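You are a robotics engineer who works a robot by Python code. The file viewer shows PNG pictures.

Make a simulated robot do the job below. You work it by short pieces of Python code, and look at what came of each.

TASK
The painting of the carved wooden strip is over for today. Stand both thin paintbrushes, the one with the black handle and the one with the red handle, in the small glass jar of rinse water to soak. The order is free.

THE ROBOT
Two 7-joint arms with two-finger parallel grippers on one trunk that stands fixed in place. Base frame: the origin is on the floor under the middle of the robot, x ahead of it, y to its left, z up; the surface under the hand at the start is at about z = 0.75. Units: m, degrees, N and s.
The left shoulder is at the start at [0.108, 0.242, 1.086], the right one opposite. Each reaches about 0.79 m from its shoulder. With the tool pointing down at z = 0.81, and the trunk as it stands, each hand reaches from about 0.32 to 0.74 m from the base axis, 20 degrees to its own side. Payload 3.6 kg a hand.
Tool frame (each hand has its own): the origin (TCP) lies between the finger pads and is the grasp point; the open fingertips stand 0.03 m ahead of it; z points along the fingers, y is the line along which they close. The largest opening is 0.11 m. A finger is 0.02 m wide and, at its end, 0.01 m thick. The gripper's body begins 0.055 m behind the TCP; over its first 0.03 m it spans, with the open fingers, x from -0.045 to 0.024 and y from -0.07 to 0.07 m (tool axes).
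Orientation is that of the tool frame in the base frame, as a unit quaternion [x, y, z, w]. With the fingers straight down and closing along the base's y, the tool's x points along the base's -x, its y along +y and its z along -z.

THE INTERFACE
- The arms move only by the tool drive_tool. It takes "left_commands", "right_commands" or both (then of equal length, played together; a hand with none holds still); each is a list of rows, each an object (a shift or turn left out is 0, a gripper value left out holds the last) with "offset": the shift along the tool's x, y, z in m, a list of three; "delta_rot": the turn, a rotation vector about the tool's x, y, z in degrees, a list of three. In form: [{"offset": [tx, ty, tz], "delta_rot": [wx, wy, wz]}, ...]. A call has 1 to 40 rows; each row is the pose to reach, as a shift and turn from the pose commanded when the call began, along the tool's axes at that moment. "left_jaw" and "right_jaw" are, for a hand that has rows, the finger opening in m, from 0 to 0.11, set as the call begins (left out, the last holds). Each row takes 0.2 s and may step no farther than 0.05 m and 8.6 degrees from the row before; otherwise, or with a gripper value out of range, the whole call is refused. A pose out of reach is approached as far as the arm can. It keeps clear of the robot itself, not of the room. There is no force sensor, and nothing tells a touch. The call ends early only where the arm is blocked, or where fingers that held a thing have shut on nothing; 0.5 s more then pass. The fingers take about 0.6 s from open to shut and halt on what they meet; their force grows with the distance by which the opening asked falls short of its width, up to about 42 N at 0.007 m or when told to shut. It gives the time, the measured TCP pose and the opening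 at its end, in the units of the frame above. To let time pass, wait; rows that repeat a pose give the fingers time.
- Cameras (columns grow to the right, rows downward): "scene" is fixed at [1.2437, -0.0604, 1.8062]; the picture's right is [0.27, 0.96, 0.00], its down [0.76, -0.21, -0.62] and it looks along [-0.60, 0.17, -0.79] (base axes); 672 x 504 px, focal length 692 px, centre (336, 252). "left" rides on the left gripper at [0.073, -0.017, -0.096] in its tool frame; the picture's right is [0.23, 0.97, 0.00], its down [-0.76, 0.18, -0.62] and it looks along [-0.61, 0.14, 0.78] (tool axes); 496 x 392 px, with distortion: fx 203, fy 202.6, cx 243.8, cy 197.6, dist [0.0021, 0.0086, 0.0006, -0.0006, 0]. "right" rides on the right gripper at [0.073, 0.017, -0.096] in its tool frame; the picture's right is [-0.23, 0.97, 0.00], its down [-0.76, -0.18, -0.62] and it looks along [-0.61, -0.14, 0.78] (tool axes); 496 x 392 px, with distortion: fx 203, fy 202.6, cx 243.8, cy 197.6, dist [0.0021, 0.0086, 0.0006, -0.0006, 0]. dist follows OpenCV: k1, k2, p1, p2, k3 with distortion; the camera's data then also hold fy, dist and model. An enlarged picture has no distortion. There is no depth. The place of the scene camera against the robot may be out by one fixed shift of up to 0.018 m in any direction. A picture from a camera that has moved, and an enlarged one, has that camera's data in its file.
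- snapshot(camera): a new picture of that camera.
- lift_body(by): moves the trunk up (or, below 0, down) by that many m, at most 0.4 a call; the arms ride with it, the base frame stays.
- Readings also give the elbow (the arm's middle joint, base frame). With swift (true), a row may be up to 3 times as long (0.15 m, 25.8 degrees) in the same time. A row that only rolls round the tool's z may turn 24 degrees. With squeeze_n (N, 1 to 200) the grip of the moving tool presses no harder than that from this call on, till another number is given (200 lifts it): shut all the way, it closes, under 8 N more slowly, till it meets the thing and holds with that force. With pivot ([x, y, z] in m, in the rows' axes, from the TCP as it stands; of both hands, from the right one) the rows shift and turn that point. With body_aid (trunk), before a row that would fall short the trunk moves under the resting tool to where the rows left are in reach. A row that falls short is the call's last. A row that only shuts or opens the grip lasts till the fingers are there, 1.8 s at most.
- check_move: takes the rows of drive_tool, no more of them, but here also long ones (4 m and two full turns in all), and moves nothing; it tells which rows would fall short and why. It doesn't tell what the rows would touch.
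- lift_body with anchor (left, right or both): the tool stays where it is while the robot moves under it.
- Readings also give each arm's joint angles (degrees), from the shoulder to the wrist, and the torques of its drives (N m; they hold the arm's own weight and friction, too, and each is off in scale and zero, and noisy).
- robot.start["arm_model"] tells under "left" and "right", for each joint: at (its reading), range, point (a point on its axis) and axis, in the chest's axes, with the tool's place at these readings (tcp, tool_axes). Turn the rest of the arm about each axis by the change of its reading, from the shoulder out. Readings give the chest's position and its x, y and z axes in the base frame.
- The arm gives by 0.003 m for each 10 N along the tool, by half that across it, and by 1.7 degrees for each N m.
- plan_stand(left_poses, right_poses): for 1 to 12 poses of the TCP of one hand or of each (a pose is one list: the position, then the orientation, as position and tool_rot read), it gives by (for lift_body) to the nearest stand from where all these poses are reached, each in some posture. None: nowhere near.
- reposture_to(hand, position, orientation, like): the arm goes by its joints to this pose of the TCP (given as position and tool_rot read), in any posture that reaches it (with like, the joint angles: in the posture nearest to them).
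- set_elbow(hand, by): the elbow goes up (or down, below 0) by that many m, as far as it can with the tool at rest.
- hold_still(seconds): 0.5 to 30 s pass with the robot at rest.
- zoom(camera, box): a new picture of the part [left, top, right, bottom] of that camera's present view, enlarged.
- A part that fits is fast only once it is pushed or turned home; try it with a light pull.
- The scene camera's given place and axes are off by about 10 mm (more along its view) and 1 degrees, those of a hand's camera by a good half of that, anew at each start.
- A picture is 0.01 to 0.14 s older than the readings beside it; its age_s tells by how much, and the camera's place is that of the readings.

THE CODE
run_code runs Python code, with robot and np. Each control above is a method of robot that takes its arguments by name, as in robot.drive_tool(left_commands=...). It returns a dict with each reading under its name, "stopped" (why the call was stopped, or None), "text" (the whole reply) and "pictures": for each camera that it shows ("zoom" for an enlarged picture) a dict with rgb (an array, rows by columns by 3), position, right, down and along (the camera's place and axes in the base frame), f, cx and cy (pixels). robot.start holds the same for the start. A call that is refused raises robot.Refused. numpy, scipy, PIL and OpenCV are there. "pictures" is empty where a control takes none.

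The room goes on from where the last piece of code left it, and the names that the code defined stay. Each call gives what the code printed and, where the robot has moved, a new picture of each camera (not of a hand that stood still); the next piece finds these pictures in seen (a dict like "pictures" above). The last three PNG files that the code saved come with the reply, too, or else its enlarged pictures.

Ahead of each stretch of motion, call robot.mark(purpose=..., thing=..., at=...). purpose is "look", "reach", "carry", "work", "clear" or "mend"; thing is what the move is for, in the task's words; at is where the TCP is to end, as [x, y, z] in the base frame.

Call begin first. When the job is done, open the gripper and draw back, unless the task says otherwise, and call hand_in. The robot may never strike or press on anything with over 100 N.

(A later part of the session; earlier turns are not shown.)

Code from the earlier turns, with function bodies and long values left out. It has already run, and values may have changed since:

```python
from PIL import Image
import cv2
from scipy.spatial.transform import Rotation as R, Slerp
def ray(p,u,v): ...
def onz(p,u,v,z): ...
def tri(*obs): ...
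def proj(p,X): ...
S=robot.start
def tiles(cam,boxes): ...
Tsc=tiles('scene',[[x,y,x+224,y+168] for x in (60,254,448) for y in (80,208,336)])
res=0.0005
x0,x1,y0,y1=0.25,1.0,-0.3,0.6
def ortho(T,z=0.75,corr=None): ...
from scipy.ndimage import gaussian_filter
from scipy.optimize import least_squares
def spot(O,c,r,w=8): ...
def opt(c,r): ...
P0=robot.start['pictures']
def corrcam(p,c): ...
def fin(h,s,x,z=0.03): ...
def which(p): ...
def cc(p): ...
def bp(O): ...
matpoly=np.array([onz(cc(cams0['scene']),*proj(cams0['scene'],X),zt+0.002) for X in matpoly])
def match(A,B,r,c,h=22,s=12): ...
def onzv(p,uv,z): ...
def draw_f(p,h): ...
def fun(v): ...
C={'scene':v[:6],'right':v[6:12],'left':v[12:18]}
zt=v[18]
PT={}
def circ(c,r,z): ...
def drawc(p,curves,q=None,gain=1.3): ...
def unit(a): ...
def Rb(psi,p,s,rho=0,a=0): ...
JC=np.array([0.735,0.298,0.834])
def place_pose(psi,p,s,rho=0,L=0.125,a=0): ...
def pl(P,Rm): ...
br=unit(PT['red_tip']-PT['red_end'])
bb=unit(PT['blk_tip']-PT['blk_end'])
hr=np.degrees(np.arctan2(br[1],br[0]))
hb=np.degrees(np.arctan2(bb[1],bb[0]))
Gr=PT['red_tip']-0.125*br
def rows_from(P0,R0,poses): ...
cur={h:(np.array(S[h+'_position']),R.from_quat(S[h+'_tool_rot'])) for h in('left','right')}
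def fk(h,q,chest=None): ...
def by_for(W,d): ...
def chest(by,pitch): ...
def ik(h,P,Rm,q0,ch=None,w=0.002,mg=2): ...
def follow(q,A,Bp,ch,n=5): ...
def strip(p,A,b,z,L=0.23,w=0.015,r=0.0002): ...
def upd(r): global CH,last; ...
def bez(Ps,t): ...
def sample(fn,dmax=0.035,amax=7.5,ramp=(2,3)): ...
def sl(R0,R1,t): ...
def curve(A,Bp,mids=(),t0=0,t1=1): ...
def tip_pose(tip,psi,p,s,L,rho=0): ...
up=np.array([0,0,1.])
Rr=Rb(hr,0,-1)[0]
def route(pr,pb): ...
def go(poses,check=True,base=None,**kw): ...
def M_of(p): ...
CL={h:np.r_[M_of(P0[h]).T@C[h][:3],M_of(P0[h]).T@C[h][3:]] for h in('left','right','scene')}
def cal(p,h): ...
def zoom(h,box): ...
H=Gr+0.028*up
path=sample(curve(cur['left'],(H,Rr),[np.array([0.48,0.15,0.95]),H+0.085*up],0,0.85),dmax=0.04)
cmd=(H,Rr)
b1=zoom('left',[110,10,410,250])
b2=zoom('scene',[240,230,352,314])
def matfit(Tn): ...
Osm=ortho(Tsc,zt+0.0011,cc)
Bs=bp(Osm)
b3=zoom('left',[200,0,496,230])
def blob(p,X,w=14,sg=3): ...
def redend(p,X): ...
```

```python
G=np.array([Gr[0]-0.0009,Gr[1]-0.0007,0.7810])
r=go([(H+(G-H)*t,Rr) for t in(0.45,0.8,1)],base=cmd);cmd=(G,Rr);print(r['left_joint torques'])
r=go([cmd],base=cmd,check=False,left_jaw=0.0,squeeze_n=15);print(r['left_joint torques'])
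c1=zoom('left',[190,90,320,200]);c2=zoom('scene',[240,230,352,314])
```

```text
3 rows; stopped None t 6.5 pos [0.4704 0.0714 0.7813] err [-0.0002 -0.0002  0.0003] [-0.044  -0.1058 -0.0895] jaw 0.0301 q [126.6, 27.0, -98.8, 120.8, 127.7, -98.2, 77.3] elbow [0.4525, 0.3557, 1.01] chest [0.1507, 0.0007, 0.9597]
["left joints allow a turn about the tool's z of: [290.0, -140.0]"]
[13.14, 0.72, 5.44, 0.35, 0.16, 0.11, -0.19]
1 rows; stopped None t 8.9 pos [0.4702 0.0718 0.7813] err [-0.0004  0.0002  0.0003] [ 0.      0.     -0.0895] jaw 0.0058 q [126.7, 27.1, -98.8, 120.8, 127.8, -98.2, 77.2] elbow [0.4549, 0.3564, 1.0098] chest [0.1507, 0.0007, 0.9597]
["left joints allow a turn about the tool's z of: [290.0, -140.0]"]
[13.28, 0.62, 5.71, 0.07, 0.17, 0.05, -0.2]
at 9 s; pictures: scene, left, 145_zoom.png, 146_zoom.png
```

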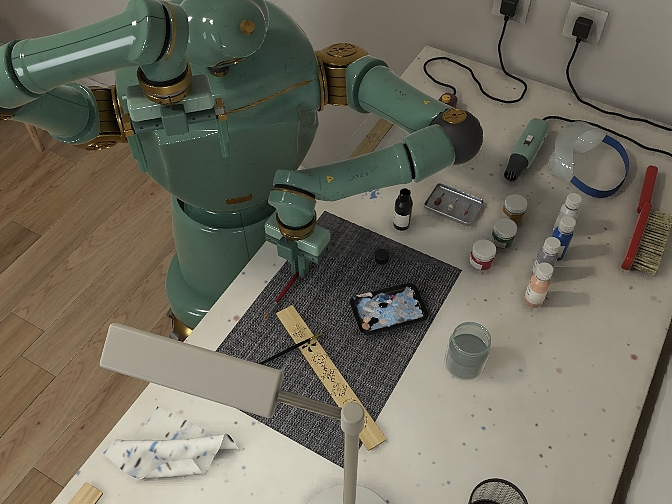

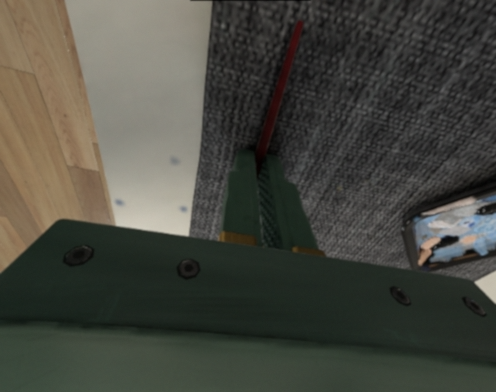

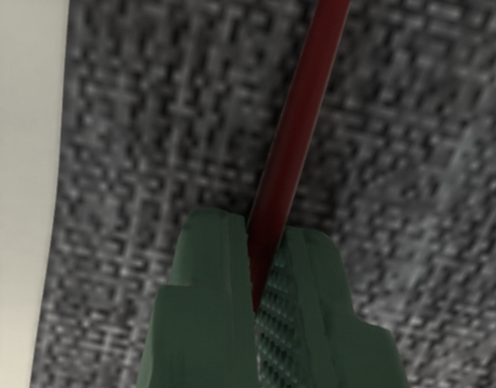

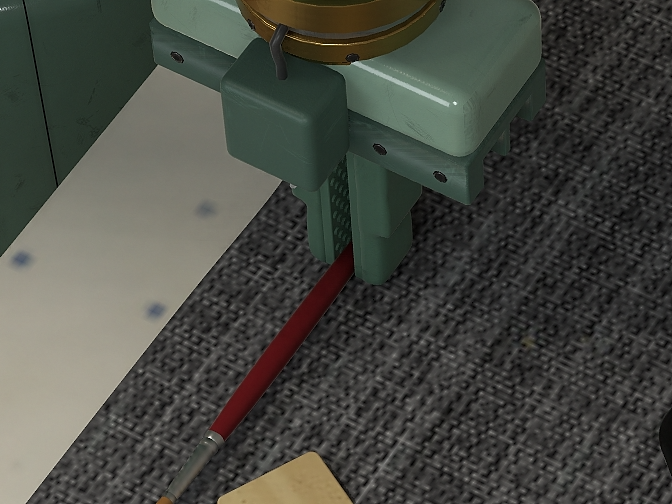

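```python
ref_red=seen['left']['rgb'].copy()
def ss(t): t=np.clip(t,0,1);return t*t*(3-2*t)
def lin(t,a,b): return float(np.clip((t-a)/(b-a),0,1))
def hv(a): return np.array([np.cos(np.radians(a)),np.sin(np.radians(a)),0])
PSI=-130
E=tip_pose(JC+0.018*up-0.012*hv(PSI),PSI,60,-1,.125)
def fn(t):
    u=lin(t,0.10,0.97)
    return bez([G,G+0.14*up,E[0]+[-0.12,-0.10,0.01],E[0]],t),Rb(hr+(PSI-hr)*u,60*u**1.35,-1)[0]
path=sample(fn,dmax=0.035,amax=7.5)
q=np.array(last['left_joint angles'])
for P,Rm in path:
    q,e=ik('left',P,Rm,q,w=0.02);W=P+Rm.apply([0,0,-.19])
    print(P,'tip',P+Rm.apply([-.125,0,.027]),'wrist-rightfinger',round(np.linalg.norm(W-[.468,-.025,1.1]),3),q.round(),round(e,1))
print(robot.check_move(left_commands=rows_from(*cmd,path))['text'])
```

```text
[0.471 0.072 0.792] tip [ 0.5592 -0.0166  0.765 ] wrist-rightfinger 0.153 [128.  27. -98. 121. 130. -99.  77.] 0.0
[0.474  0.0748 0.8135] tip [ 0.5622 -0.0138  0.7865] wrist-rightfinger 0.139 [ 131.   28.  -97.  120.  134. -100.   76.] 0.0
[0.4824 0.0825 0.8402] tip [ 0.5616 -0.0132  0.8101] wrist-rightfinger 0.126 [ 133.   28.  -96.  117.  141. -105.   70.] 0.0
[0.494  0.0933 0.8624] tip [ 0.561  -0.0095  0.8264] wrist-rightfinger 0.122 [ 136.   28.  -95.  112.  147. -112.   62.] 0.0
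[0.5083 0.1066 0.8819] tip [ 0.5628 -0.0009  0.839 ] wrist-rightfinger 0.125 [ 138.   28.  -95.  107.  153. -119.   56.] 0.0
[0.5249 0.1219 0.8991] tip [0.5666 0.0119 0.8488] wrist-rightfinger 0.134 [ 140.   27.  -97.  102.  159. -126.   49.] 0.0
[0.5433 0.1387 0.9142] tip [0.5724 0.0285 0.8562] wrist-rightfinger 0.146 [ 143.   26. -100.   97.  162. -131.   42.] 0.0
[0.5631 0.1567 0.9273] tip [0.5802 0.0484 0.8615] wrist-rightfinger 0.16 [ 153.   22. -114.   93.  162. -125.   23.] 0.2
[0.5839 0.1756 0.9386] tip [0.5898 0.0712 0.865 ] wrist-rightfinger 0.175 [ 152.   21. -114.   88.  162. -131.   17.] 0.0
[0.6054 0.1951 0.9482] tip [0.6013 0.0963 0.867 ] wrist-rightfinger 0.19 [ 152.   21. -114.   85.  159. -136.   12.] 0.0
[0.6274 0.2148 0.9562] tip [0.6147 0.1234 0.8677] wrist-rightfinger 0.204 [ 150.   21. -113.   82.  155. -140.    6.] 0.0
[0.6495 0.2346 0.9627] tip [0.6299 0.1518 0.8672] wrist-rightfinger 0.217 [ 147.   22. -111.   80.  148. -144.   -0.] 0.0
[0.6717 0.2543 0.9677] tip [0.6469 0.1811 0.8658] wrist-rightfinger 0.231 [ 144.   24. -107.   79.  139. -146.   -7.] 0.0
[0.6935 0.2735 0.9714] tip [0.6655 0.2108 0.8635] wrist-rightfinger 0.244 [ 140.   26. -102.   78.  127. -146.  -15.] 0.0
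[0.715  0.2921 0.9737] tip [0.6858 0.2402 0.8605] wrist-rightfinger 0.259 [ 135.   28.  -96.   78.  113. -143.  -26.] 0.0
[0.7357 0.31   0.9747] tip [0.7074 0.2688 0.857 ] wrist-rightfinger 0.275 [ 132.   31.  -94.   79.   99. -135.  -38.] 0.0
[0.7507 0.3228 0.9747] tip [0.7244 0.2895 0.854 ] wrist-rightfinger 0.287 [ 131.   33.  -93.   79.   88. -127.  -47.] 0.0
[0.7615 0.3319 0.9742] tip [0.7364 0.3019 0.8525] wrist-rightfinger 0.299 [ 130.   33.  -93.   78.   83. -122.  -52.] 0.0
[0.7679 0.3372 0.9738] tip [0.7427 0.3072 0.852 ] wrist-rightfinger 0.307 [ 130.   33.  -93.   76.   82. -120.  -54.] 0.0
every row is in reach
at 9 s; pictures: scene
```

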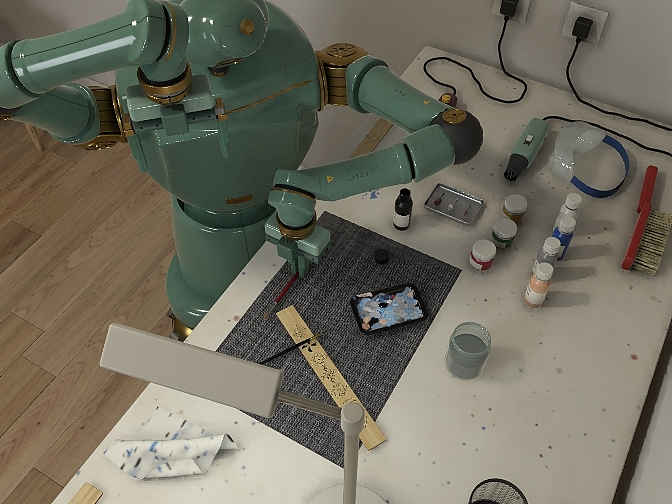

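```python
def fn(t):
    u=lin(t,0.10,0.98)
    return bez([G,G+0.085*up,E[0]+[-0.10,-0.085,0.012],E[0]],t),Rb(hr+(PSI-hr)*(1-(1-u)**1.3),60*u**1.7,-1)[0]
path=sample(fn,dmax=0.035,amax=7.5)
q=np.array(last['left_joint angles']);ok=True
for P,Rm in path:
    q,e=ik('left',P,Rm,q,w=0.02);W=P+Rm.apply([0,0,-.19]);T=P+Rm.apply([-.125,0,.027])
    if np.linalg.norm((T-JC)[:2])<0.06 and T[2]<0.85: ok=False
    print('tip',T,round(np.linalg.norm(W-[.468,-.025,1.1]),3),q.round(),round(e,1))
if ok:
    robot.mark(purpose='carry',thing='thin paintbrush with the red handle',at=place_pose(PSI,57,-1)[0].tolist())
    r=go(path,base=cmd)
    if r: cmd=path[-1]
```

```text
tip [ 0.5599 -0.016   0.7649] 0.153 [128.  27. -98. 121. 130. -99.  77.] 0.0
tip [ 0.5637 -0.0126  0.7828] 0.144 [ 130.   28.  -97.  119.  133. -101.   75.] 0.0
tip [ 0.5601 -0.0146  0.7969] 0.139 [ 131.   29.  -95.  117.  137. -105.   67.] 0.0
tip [ 0.5584 -0.012   0.8097] 0.137 [ 132.   30.  -94.  115.  141. -109.   59.] 0.0
tip [ 0.5586 -0.0048  0.8214] 0.141 [ 133.   30.  -94.  111.  146. -115.   51.] 0.0
tip [0.561  0.0067 0.8318] 0.148 [ 134.   30.  -94.  107.  150. -121.   44.] 0.0
tip [0.5654 0.0223 0.8409] 0.159 [ 136.   30.  -94.  102.  153. -128.   37.] 0.0
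tip [0.572  0.0415 0.8487] 0.173 [ 137.   29.  -95.   97.  156. -134.   30.] 0.0
tip [0.5808 0.064  0.855 ] 0.187 [ 138.   29.  -96.   93.  157. -140.   24.] 0.0
tip [0.5919 0.0891 0.8599] 0.202 [ 138.   28.  -96.   89.  156. -146.   18.] 0.0
tip [0.6052 0.1166 0.8632] 0.217 [ 138.   28.  -95.   85.  154. -152.   12.] 0.0
tip [0.6208 0.1456 0.8652] 0.231 [ 136.   28.  -92.   82.  149. -157.    6.] 0.0
tip [0.6386 0.1757 0.8656] 0.244 [ 132.   28.  -88.   80.  142. -162.   -0.] 0.0
tip [0.6585 0.2062 0.8647] 0.257 [ 128.   29.  -82.   79.  130. -162.  -10.] 0.0
tip [0.6804 0.2365 0.8625] 0.269 [ 121.   29.  -72.   78.  114. -162.  -22.] 0.0
tip [0.7041 0.2662 0.8589] 0.282 [ 118.   30.  -69.   78.   93. -149.  -40.] 0.0
tip [0.7231 0.2877 0.8554] 0.292 [ 118.   31.  -71.   78.   81. -139.  -51.] 0.0
tip [0.7364 0.3018 0.8526] 0.299 [ 118.   32.  -73.   78.   74. -132.  -55.] 0.0
tip [0.7427 0.3072 0.852 ] 0.307 [ 118.   32.  -73.   76.   73. -130.  -58.] 0.0
19 rows; stopped None t 13.9 pos [0.7682 0.3369 0.9708] err [ 0.0003 -0.0003 -0.003 ] [0.184  0.0515 0.3524] jaw 0.0058 q [128.3, 32.8, -90.4, 76.1, 80.7, -121.8, -54.5] elbow [0.4382, 0.3841, 1.0145] chest [0.1503, 0.0011, 0.958]
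["left joints allow a turn about the tool's z of: [110.0, -300.0]"]
at 14 s; pictures: scene, left
```

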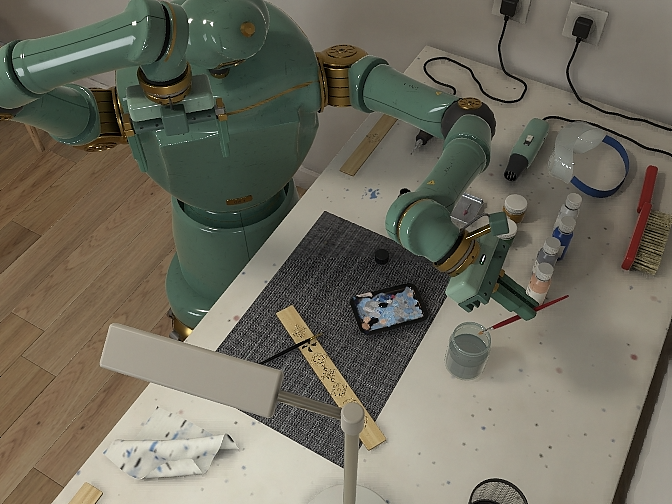

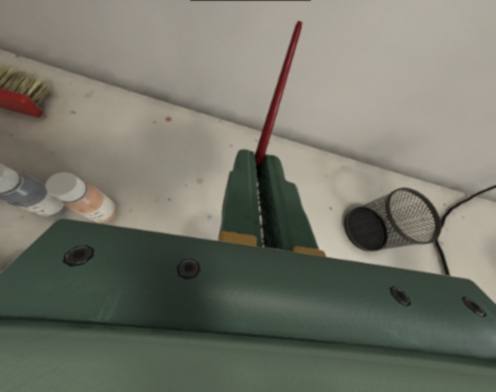

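```python
d1=zoom('scene',[425,300,537,384]);d2=zoom('right',[390,135,490,215])
P,Rm=cur['left'];tip=P+Rm.apply([-.125,0,.025]);print(tip,proj(d1,tip),proj(d2,tip),cur['right'][0])
Image.fromarray(d1['rgb']).resize((1344,1008),Image.LANCZOS).save('a.png')
Image.fromarray(np.clip(d2['rgb']*1.5,0,255).astype(np.uint8)).resize((992,776),Image.LANCZOS).save('b.png')
cv=[circ(JC,.0275,.834),circ(JC,.032,.832),circ(JC,.035,.753)]
Image.fromarray(np.hstack([drawc(d1,cv,d1)[100:488],drawc(d2,cv,d2)])).save('c.png')
```

```text
[0.7414 0.3062 0.85  ] [326.1623 207.2805] [279.3008 223.394 ] [ 0.468  -0.0898  1.1168]
at 14 s; pictures: a.png, b.png, c.png
```

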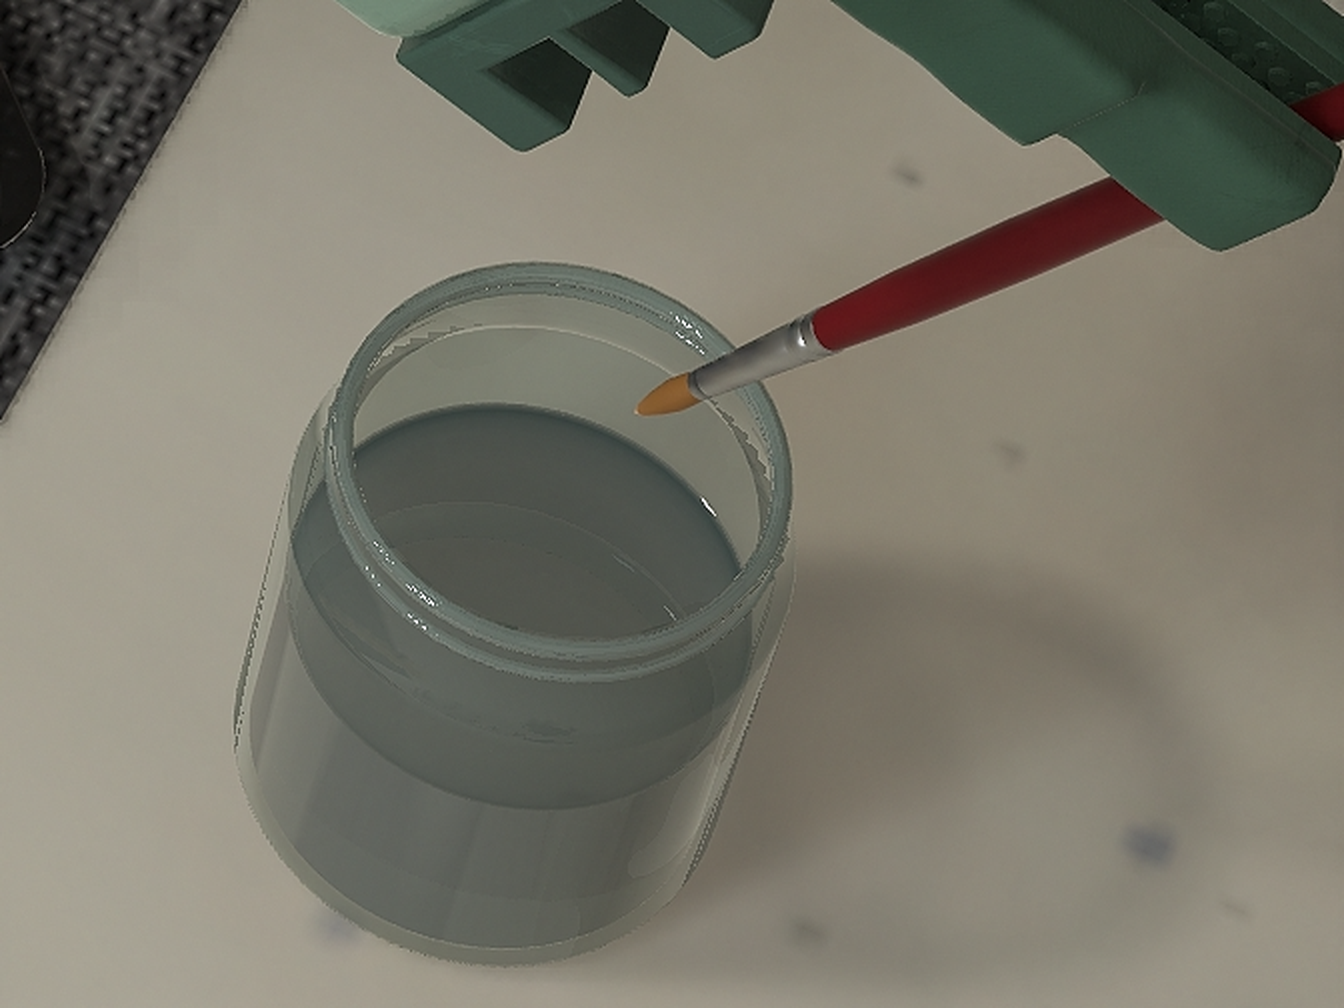

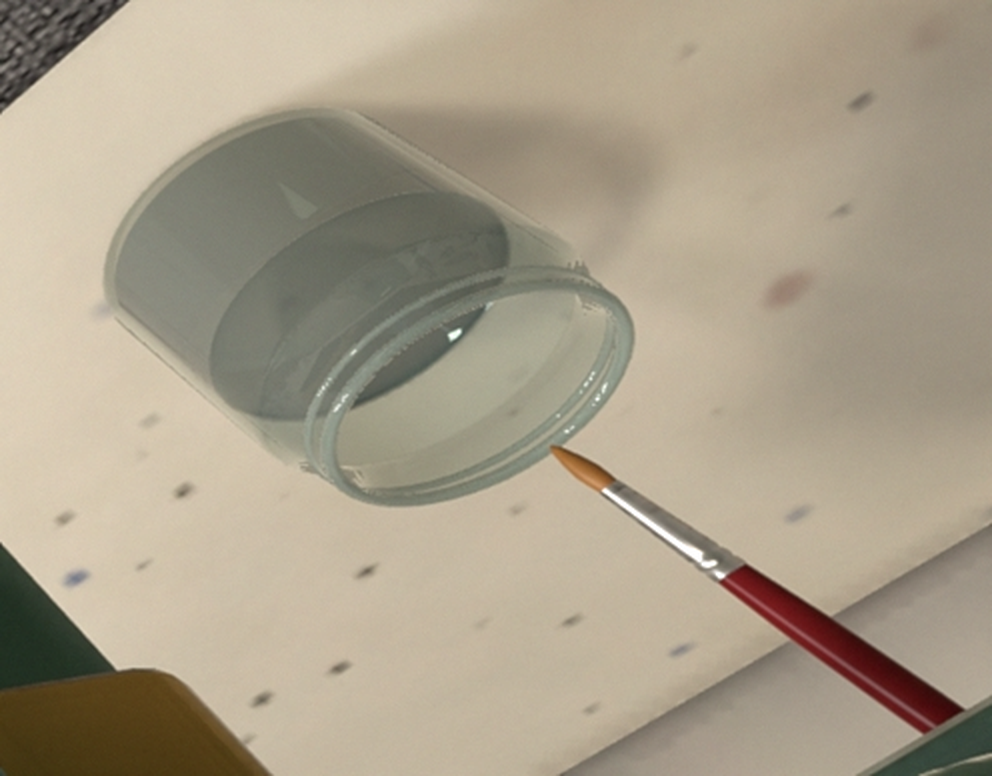

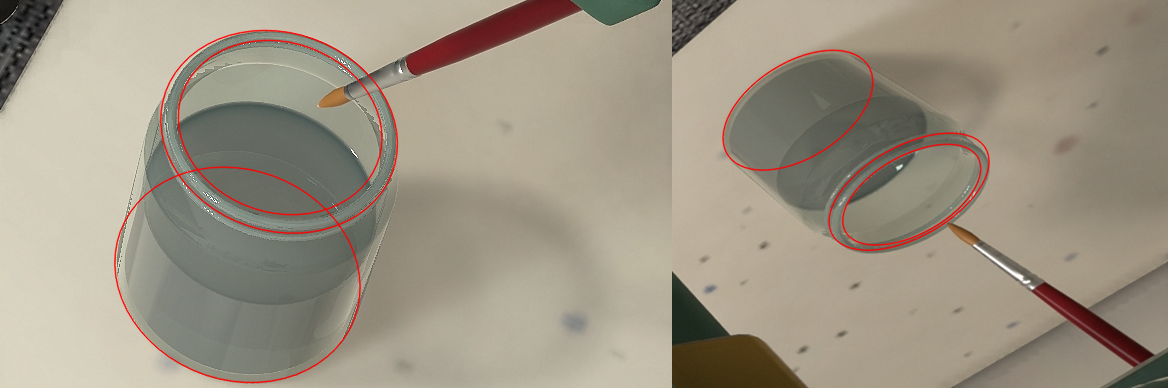

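```python
T,e=tri((d1,317.5,206),(d2,275,223));F,e2=tri((d1,410,165.5),(d2,365.5,286.5));print(T,e,F,e2,'in tool',Rm.inv().apply(T-P),Rm.inv().apply(F-P))
def rad(p,uv,z): return np.linalg.norm((onz(p,uv[0]/2,uv[1]/2,z)-JC)[:2])
for nm,p,uvs in(('floor back',d1,[(510,502),(600,528),(665,585),(430,513)]),('water bottom',d1,[(500,948),(380,918),(620,918),(290,845)]),('water bottom r',d2,[(115,280),(200,155),(310,118)]),('outer',d1,[(500,966),(370,932),(630,932)])):
    for z in(.75,.753,.756,.759): print(nm,z,np.array([rad(p,uv,z) for uv in uvs]))
for z in(.795,.80,.805): print('surface',z,np.array([rad(d1,uv,z) for uv in[(490,404),(560,808),(292,560),(700,510)]]))
for z in(.832,.834,.836): print('rim in',z,np.array([rad(d1,uv,z) for uv in[(354,430),(580,637),(768,490),(440,590),(700,607)]]),np.array([rad(d2,uv,z) for uv in[(338,450),(450,318),(540,290)]]))
```

```text
[0.7404 0.304  0.8502] [0. 0.] [0.7535 0.3188 0.8851] [0.0004 0.0004] in tool [-0.1259  0.0007  0.0229] [-0.0859  0.0009  0.0226]
floor back 0.75 [0.0434 0.0443 0.0422 0.0403]
floor back 0.753 [0.0415 0.0424 0.0406 0.0385]
floor back 0.756 [0.0396 0.0405 0.0389 0.0368]
floor back 0.759 [0.0377 0.0387 0.0372 0.035 ]
water bottom 0.75 [0.0309 0.0306 0.0318 0.0311]
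water bottom 0.753 [0.0324 0.0322 0.0328 0.0323]
water bottom 0.756 [0.034  0.0339 0.0338 0.0336]
water bottom 0.759 [0.0356 0.0355 0.0349 0.035 ]
water bottom r 0.75 [0.0305 0.0273 0.0287]
water bottom r 0.753 [0.0318 0.0303 0.03  ]
water bottom r 0.756 [0.0332 0.0332 0.0315]
water bottom r 0.759 [0.0349 0.0362 0.0333]
outer 0.75 [0.0337 0.0333 0.0343]
outer 0.753 [0.0353 0.035  0.0353]
outer 0.756 [0.0368 0.0366 0.0363]
outer 0.759 [0.0384 0.0383 0.0374]
surface 0.795 [0.0314 0.0332 0.0314 0.0308]
surface 0.8 [0.0284 0.0359 0.0319 0.0284]
surface 0.805 [0.0254 0.0387 0.0327 0.0262]
rim in 0.832 [0.0276 0.0276 0.0285 0.0273 0.0283] [0.0273 0.0242 0.0258]
rim in 0.834 [0.0278 0.0288 0.0282 0.0285 0.029 ] [0.0282 0.0265 0.027 ]
rim in 0.836 [0.028  0.0299 0.028  0.0296 0.0297] [0.0292 0.0289 0.0283]
at 14 s; pictures: none, as the robot has not moved
```

```python
tipc=cmd[1].inv().apply(T-cmd[0]);print(tipc)
Tend=JC+0.027*hv(PSI);Tend[2]=0.7562
def fn(t):
    Rm=Rb(PSI,60-2.3*t,-1)[0];return T+(Tend-T)*t-Rm.apply(tipc),Rm
path=sample(fn,dmax=0.022,ramp=(1,4))
r=go(path,base=cmd)
if r: cmd=path[-1]
d1=zoom('scene',[425,300,537,384]);d2=zoom('right',[390,135,490,215])
```

```text
[-0.1285  0.0003  0.0245]
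8 rows; stopped None t 15.8 pos [0.7485 0.3131 0.8804] err [ 0.0003 -0.0011  0.0025] [-0.0247  0.0091  0.3082] jaw 0.0058 q [120.4, 34.7, -92.9, 85.8, 80.4, -123.8, -41.8] elbow [0.4401, 0.3901, 0.9767] chest [0.1503, 0.0011, 0.9581]
["left joints allow a turn about the tool's z of: [130.0, -300.0]"]
at 16 s; pictures: scene, left, 157_zoom.png, 158_zoom.png
```

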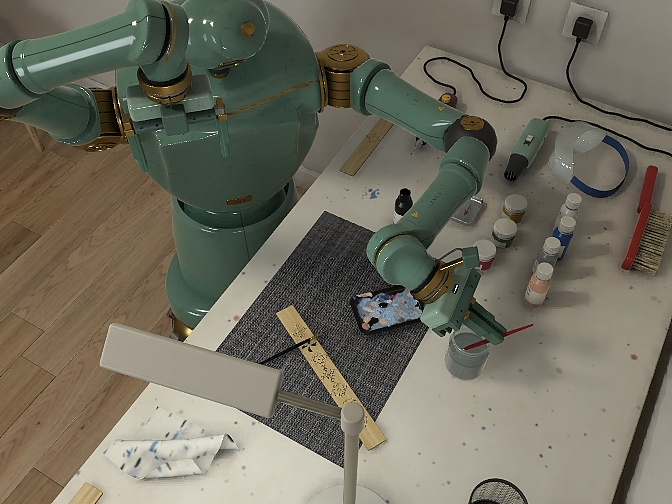

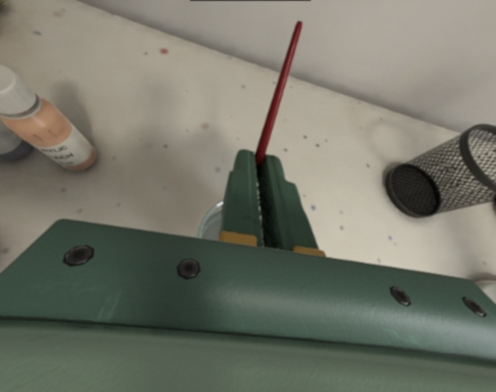

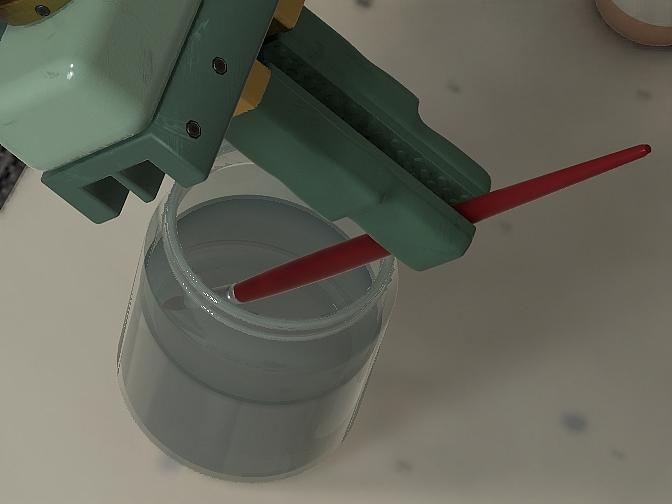

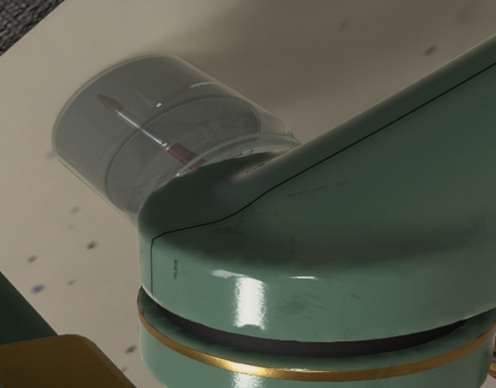

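```python
P,Rm=cur['left'];print(P+Rm.apply([-0.1259,0.0007,0.0229]),tri((d1,160,307),(d2,97,95)),last['left_joint torques'])
def enh(p,box,k=4):
    a=p['rgb'][box[1]:box[3],box[0]:box[2]].astype(float);lo,hi=np.percentile(a,(1,97));a=np.clip((a-lo)/(hi-lo),0,1)*255
    return np.array(Image.fromarray(a.astype(np.uint8)).resize((a.shape[1]*k,a.shape[0]*k),Image.LANCZOS))
Image.fromarray(enh(d1,(100,220,380,490),3)).save('a.png');Image.fromarray(enh(d2,(40,40,260,220),4)).save('b.png')
def redline(im):
    a=im.astype(float);m=(a[...,0]>1.8*a[...,1])&(a[...,0]>40);m[160:]=0;m[:,:240]=0;m[:,320:]=0;i,j=np.nonzero(m);return i.min(),np.polyfit(i,j,1)
print(redline(ref_red),redline(seen['left']['rgb']))
```

```text
[0.7177 0.2764 0.7617] (array([0.7149, 0.2786, 0.7617]), array([0.0031, 0.0031])) [18.06, -0.19, 6.34, 0.25, -0.65, -0.48, -0.19]
(np.int64(21), array([ -0.2805, 305.6144])) (np.int64(22), array([ -0.2976, 305.695 ]))
at 16 s; pictures: a.png, b.png
```

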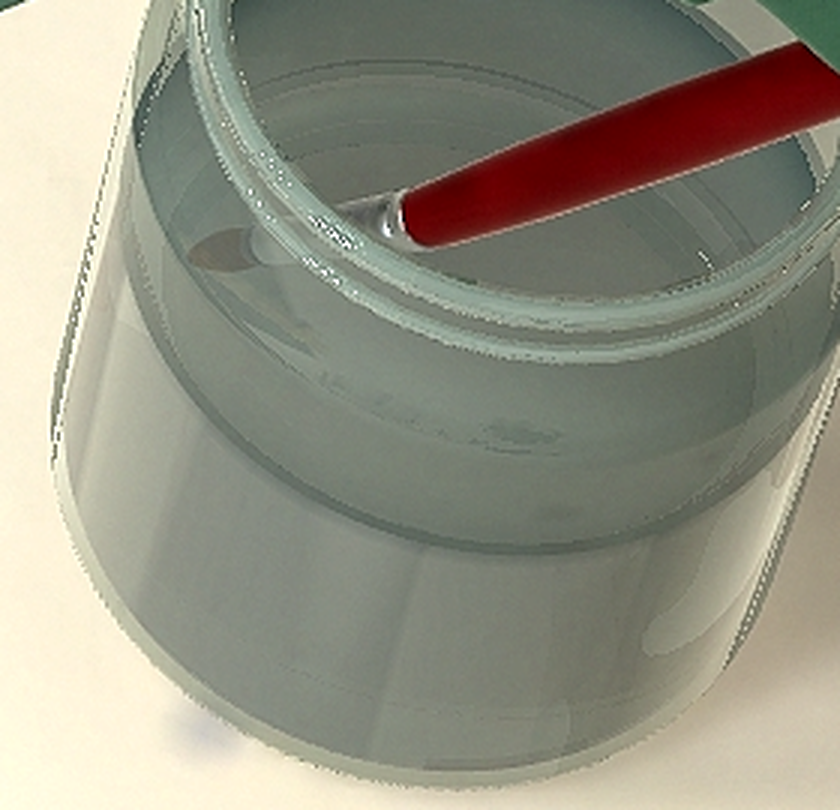

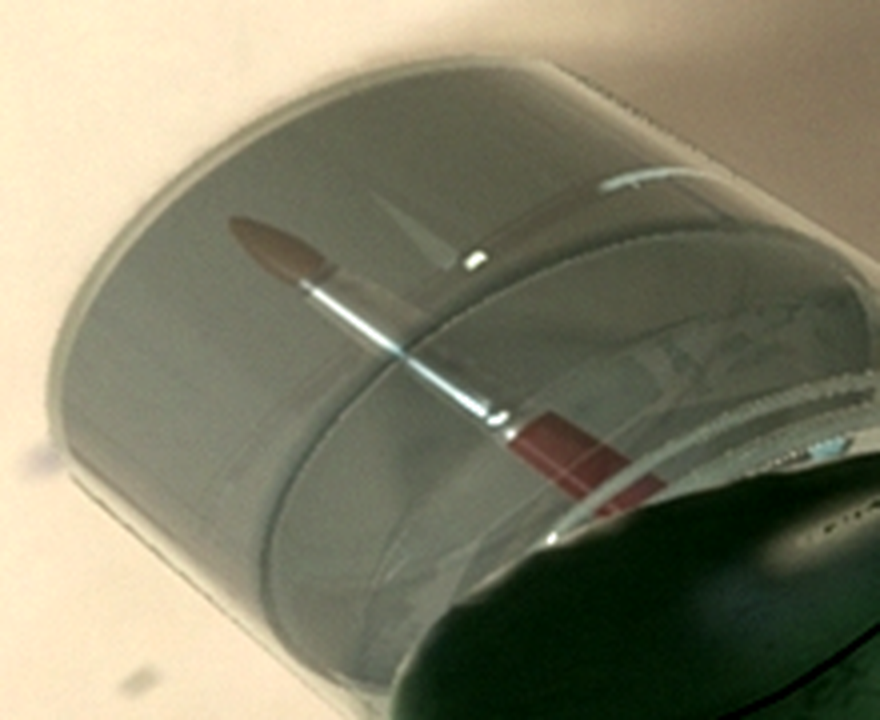

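```python
print(proj(d1,P+Rm.apply([-0.1259,0.0007,0.0229])),proj(d2,P+Rm.apply([-0.1259,0.0007,0.0229])))
N=(cmd[0]-0.004*up,cmd[1])
r=go([N],base=cmd);cmd=N;print(r['left_joint torques'])
robot.mark(purpose='clear',thing='thin paintbrush with the red handle',at=(cmd[0]+cmd[1].apply([0,0,-.05])).tolist())
r=go([cmd],base=cmd,check=False,left_jaw=0.03)
d1=zoom('scene',[425,300,545,390]);d2=zoom('right',[390,135,490,215])
```

```text
[148.2238 324.0348] [98.5581 99.4769]
1 rows; stopped None t 16.4 pos [0.7482 0.3118 0.8754] err [-0.     -0.0024  0.0015] [-0.0014  0.0593  0.266 ] jaw 0.0058 q [120.0, 34.7, -93.1, 85.9, 80.1, -123.7, -41.5] elbow [0.4399, 0.3929, 0.9773] chest [0.1502, 0.001, 0.9581]
["left joints allow a turn about the tool's z of: [130.0, -300.0]"]
[17.77, 0.61, 6.03, 0.61, -0.35, -0.42, -0.18]
1 rows; stopped None t 17.1 pos [0.7485 0.3123 0.8754] err [ 0.0003 -0.0019  0.0015] [ 0.0678 -0.1052  0.2406] jaw 0.0299 q [120.0, 34.7, -93.0, 85.7, 80.0, -123.5, -41.7] elbow [0.4399, 0.3929, 0.9773] chest [0.1502, 0.0011, 0.9581]
["left joints allow a turn about the tool's z of: [130.0, -300.0]"]
at 17 s; pictures: scene, left, 163_zoom.png, 164_zoom.png
```

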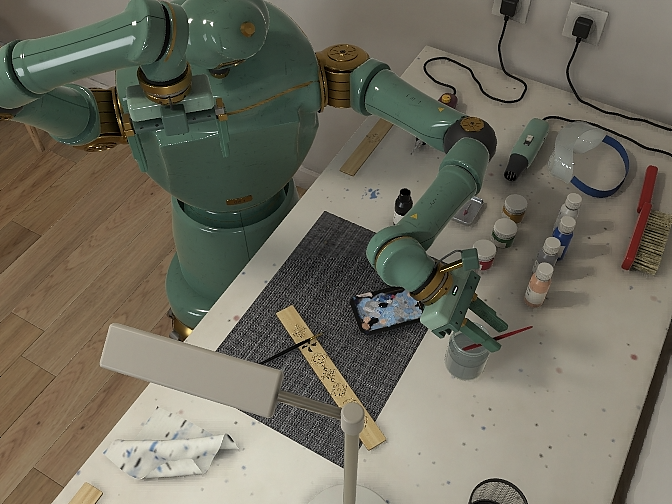

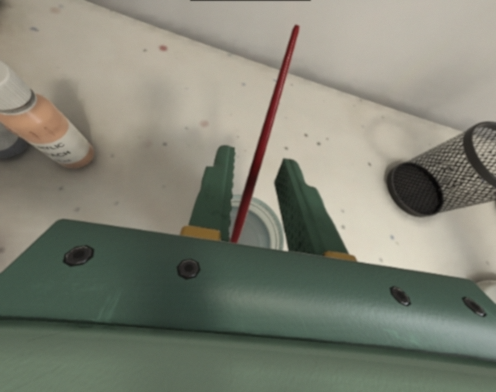

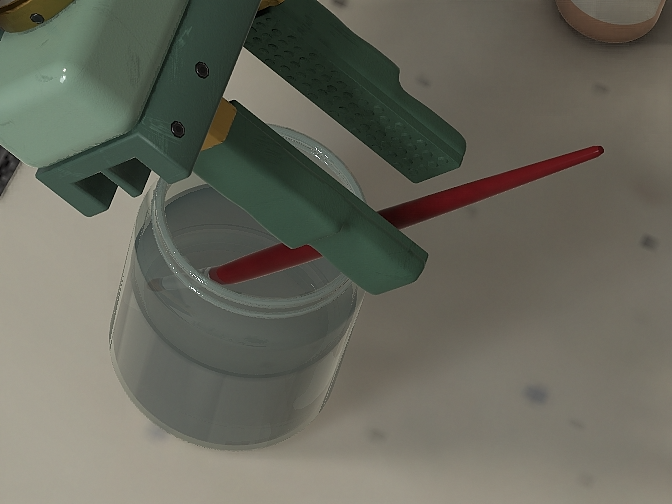

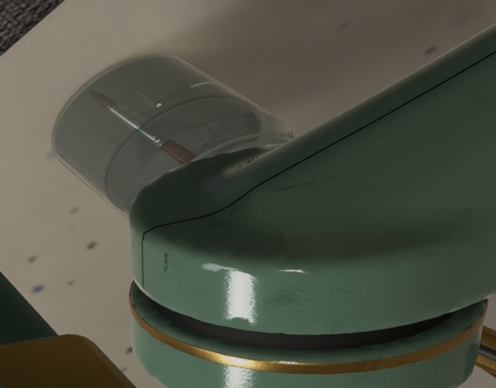

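```python
Gb=PT['blk_tip']-0.112*bb+[0.001,0,0];Gb[2]=0.7815
H=Gb+0.028*up;A=cmd
def fn(t):
    u=lin(t,0.10,0.88)
    return bez([A[0],A[0]+A[1].apply([0,0,-.10]),H+[0,0.03,0.10],H],t),Rb(PSI+(hb-180-PSI)*u,57.7*(1-u)**1.3,-1)[0]
path=sample(fn,dmax=0.04,amax=8)
def segd(a,b,p): t=np.clip((p-a)@(b-a)/((b-a)@(b-a)),0,1);return np.linalg.norm(a+t*(b-a)-p)
q=np.array(last['left_joint angles']);ok=True
for P,Rm in path:
    q,e=ik('left',P,Rm,q,w=0.02);Jp=fk('left',q)[2];ft=P+Rm.apply([-.01,0,.03]);d=segd(Jp[3],Jp[5],np.array([.478,-.025,1.09]))
    if (np.linalg.norm((ft-JC)[:2])<0.07 and ft[2]<0.845) or d<0.11: ok=False
    print(ft,round(d,3),q.round(),round(e,1))
if ok:
    robot.mark(purpose='reach',thing='thin paintbrush with the black handle',at=Gb.tolist())
    r=go(path,base=cmd)
    if r: cmd=path[-1]
```

```text
[0.7546 0.3209 0.8555] 0.284 [ 121.   34.  -93.   87.   82. -126.  -39.] 0.0
[0.7434 0.3025 0.8639] 0.261 [ 122.   33.  -94.   89.   88. -131.  -34.] 0.0
[0.7306 0.2803 0.8684] 0.244 [ 126.   29.  -95.   85.  101. -136.  -27.] 0.0
[0.7181 0.2543 0.8714] 0.231 [ 129.   25.  -97.   81.  113. -138.  -21.] 0.0
[0.7061 0.225  0.8729] 0.219 [ 132.   21.  -99.   76.  123. -139.  -15.] 0.0
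[0.6947 0.1931 0.8728] 0.209 [ 134.   17. -100.   71.  132. -138.  -11.] 0.0
[0.6841 0.1592 0.8708] 0.198 [ 135.   13. -101.   67.  139. -137.   -6.] 0.0
[0.6745 0.124  0.8669] 0.187 [ 135.    9. -101.   63.  144. -135.   -2.] 0.0
[0.666  0.0883 0.8606] 0.177 [ 134.    7. -100.   61.  147. -132.    2.] 0.0
[0.6587 0.0533 0.8516] 0.168 [ 133.    4.  -99.   59.  148. -127.    6.] 0.0
[0.653  0.0199 0.8393] 0.16 [ 131.    3.  -98.   59.  146. -121.   10.] 0.0
[ 0.649  -0.0103  0.8224] 0.155 [ 129.    2.  -97.   60.  143. -114.   15.] 0.0
[ 0.6468 -0.0297  0.804 ] 0.153 [ 127.   -0.  -97.   60.  140. -110.   17.] 0.0
[ 0.6458 -0.0392  0.7882] 0.155 [ 126.   -2.  -98.   59.  138. -108.   17.] 0.0
[ 0.6457 -0.0425  0.7795] 0.158 [ 125.   -2.  -98.   59.  137. -107.   16.] 0.0
15 rows; stopped None t 21.1 pos [ 0.6441 -0.0364  0.8092] err [ 0.0006 -0.0037 -0.0003] [-0.0176  0.1611 -0.0393] jaw 0.0299 q [124.0, -2.2, -96.0, 58.5, 136.1, -108.9, 17.8] elbow [0.4781, 0.2009, 0.9954] chest [0.1503, 0.001, 0.9581]
["left joints allow a turn about the tool's z of: [220.0, -170.0]"]
at 21 s; pictures: scene, left
```

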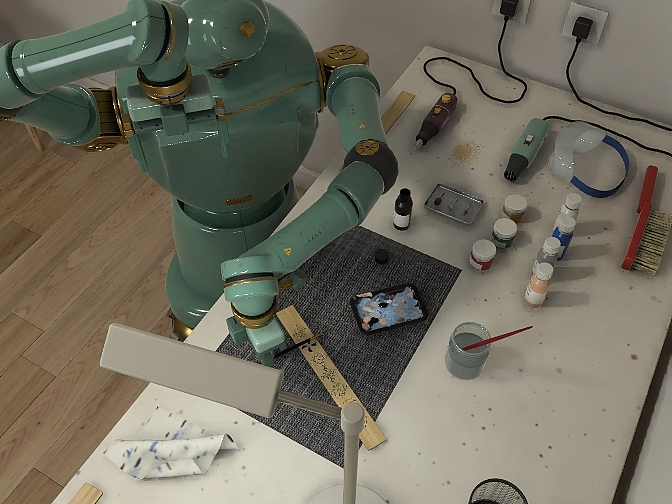

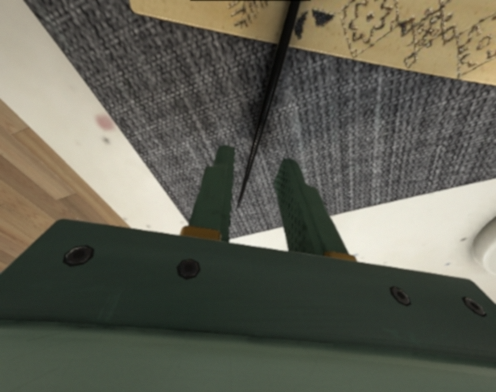

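```python
b1=zoom('left',[90,0,410,250]);b2=zoom('scene',[230,300,342,384])
Image.fromarray(np.vstack([strip(p,PT['blk_tip'],bb,(.7600,.7528,.175)) for p in(b1,b2)])).save('s.png')
try: matfit([zoom('left',[200,40,496,250]),zoom('left',[60,10,300,200])])
except Exception as ex: print(ex)
P,Rm=cur['left'];bh=unit([bb[0],bb[1],0]);nn=np.array([-bh[1],bh[0],0]);print('tcp along, across',-(P-PT['blk_tip'])@bh,(P-PT['blk_tip'])@nn)
d1=zoom('scene',[425,300,545,390]);d2=zoom('right',[390,135,496,225])
Image.fromarray(d1['rgb']).resize((1344,1008),Image.LANCZOS).save('a.png')
Image.fromarray(np.clip(d2['rgb']*1.5,0,255).astype(np.uint8)).save('b.png')
```

```text
45 shift of mat as the hand sees it [-0.0021  0.0017 -0.0014] rms 0.5755798065461326
tcp along, across 0.11585291588203563 -0.0007176205759584605
at 21 s; pictures: s.png, a.png, b.png
```

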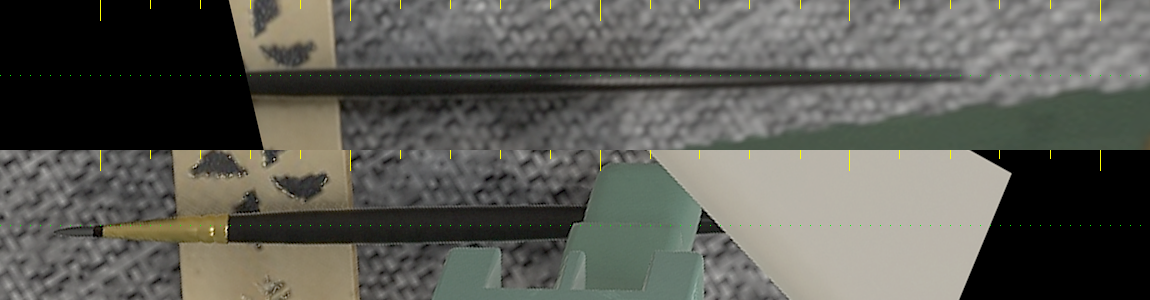

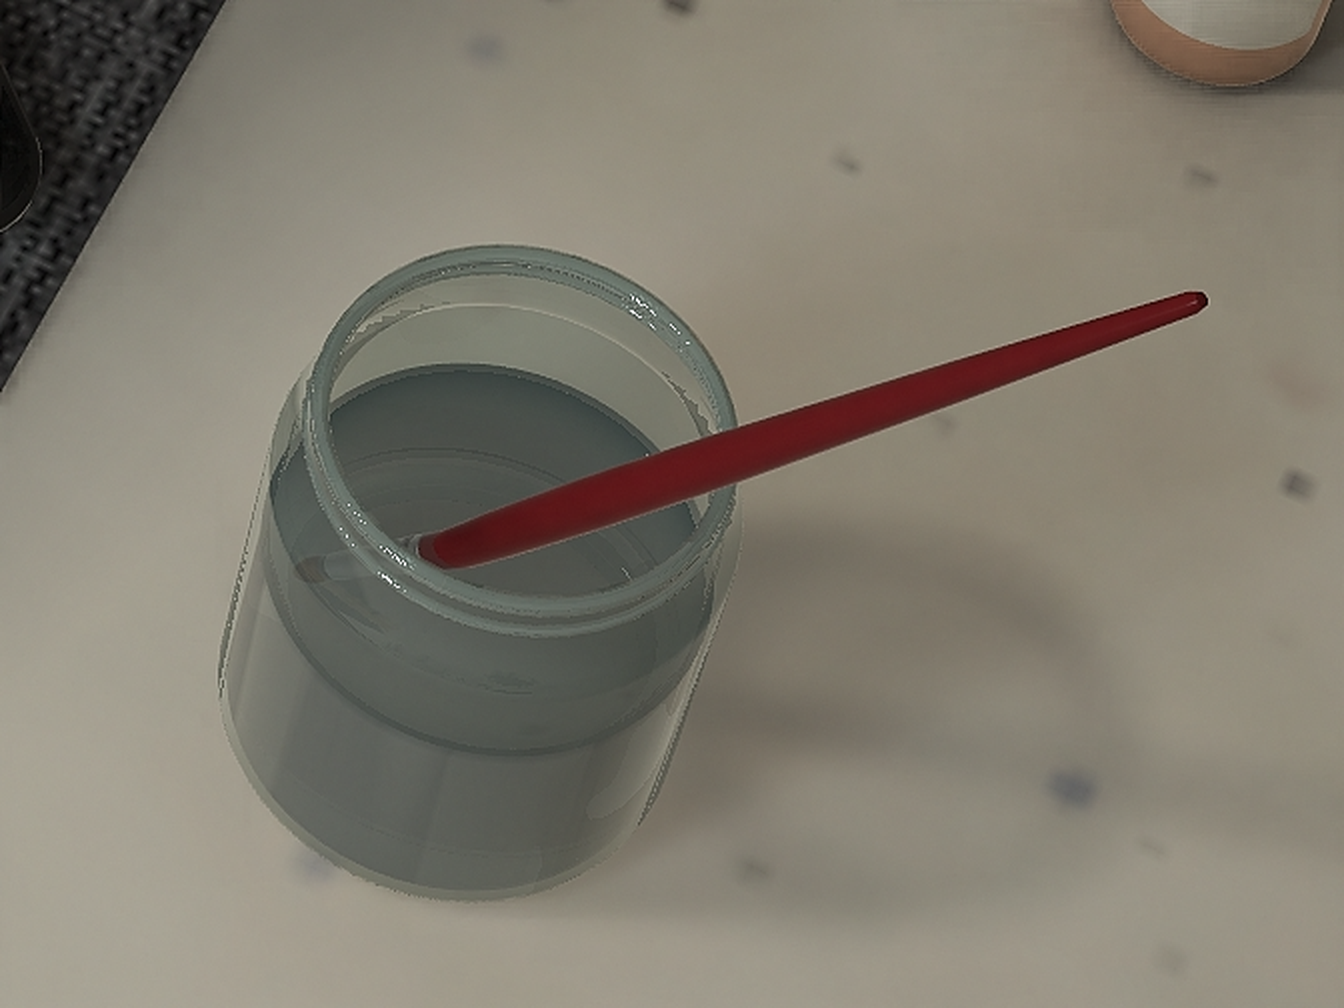

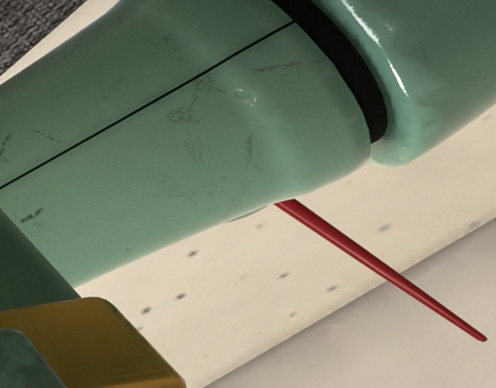

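```python
H=cmd[0];G=H+0.0013*nn+0.003*bh;G[2]=0.7810;hb2=hb+0.5;Rk=Rb(hb2,0,1)[0]
r=go([(H+(G-H)*t,sl(cmd[1],Rk,t)) for t in(0.45,0.8,1)],base=cmd);cmd=(G,Rk);print(r['left_joint torques'])
r=go([cmd],base=cmd,check=False,left_jaw=0.0,squeeze_n=15);print(r['left_joint torques'])
c1=zoom('left',[190,90,320,200]);c2=zoom('scene',[230,300,342,384])
RE,e=tri((d1,604,150),(d2,487,340));print(RE,e)
def line2(o1,o2):
    ns=[np.cross(ray(p,*a)[1],ray(p,*b)[1]) for p,a,b in(o1,o2)];d=unit(np.cross(*ns));return d if d[2]<0 else -d
RD=line2((d1,(604,150),(240,270)),(d2,(487,340),(287,203)));RT=RE+0.199*RD;print(RD,RT-JC,RE+RD*(.834-RE[2])/RD[2]-JC)
```

```text
3 rows; stopped None t 22.1 pos [ 0.6416 -0.0314  0.7817] err [-0.     -0.0013  0.0007] [-0.0183  0.161  -0.2729] jaw 0.0299 q [121.2, -1.1, -96.7, 60.9, 132.4, -105.8, 18.0] elbow [0.4801, 0.2061, 0.981] chest [0.1502, 0.001, 0.9581]
["left joints allow a turn about the tool's z of: [210.0, -170.0]"]
[17.51, 0.63, 5.2, -0.38, 0.07, -0.02, -0.25]
1 rows; stopped None t 24.2 pos [ 0.6417 -0.0313  0.7818] err [ 0.0001 -0.0012  0.0008] [-0.2507  0.0531 -0.1119] jaw 0.0046 q [121.1, -0.9, -96.6, 61.2, 132.0, -105.6, 18.0] elbow [0.4788, 0.2083, 0.9823] chest [0.1502, 0.0009, 0.9581]
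["left joints allow a turn about the tool's z of: [210.0, -170.0]"]
[17.61, 1.07, 4.89, 0.05, 0.17, -0.06, -0.13]
[0.7874 0.3611 0.9209] [0.0001 0.0001]
[-0.3602 -0.4337 -0.8259] [-0.0193 -0.0232 -0.0775] [0.0145 0.0175 0.    ]
at 24 s; pictures: scene, left, 178_zoom.png, 179_zoom.png
```

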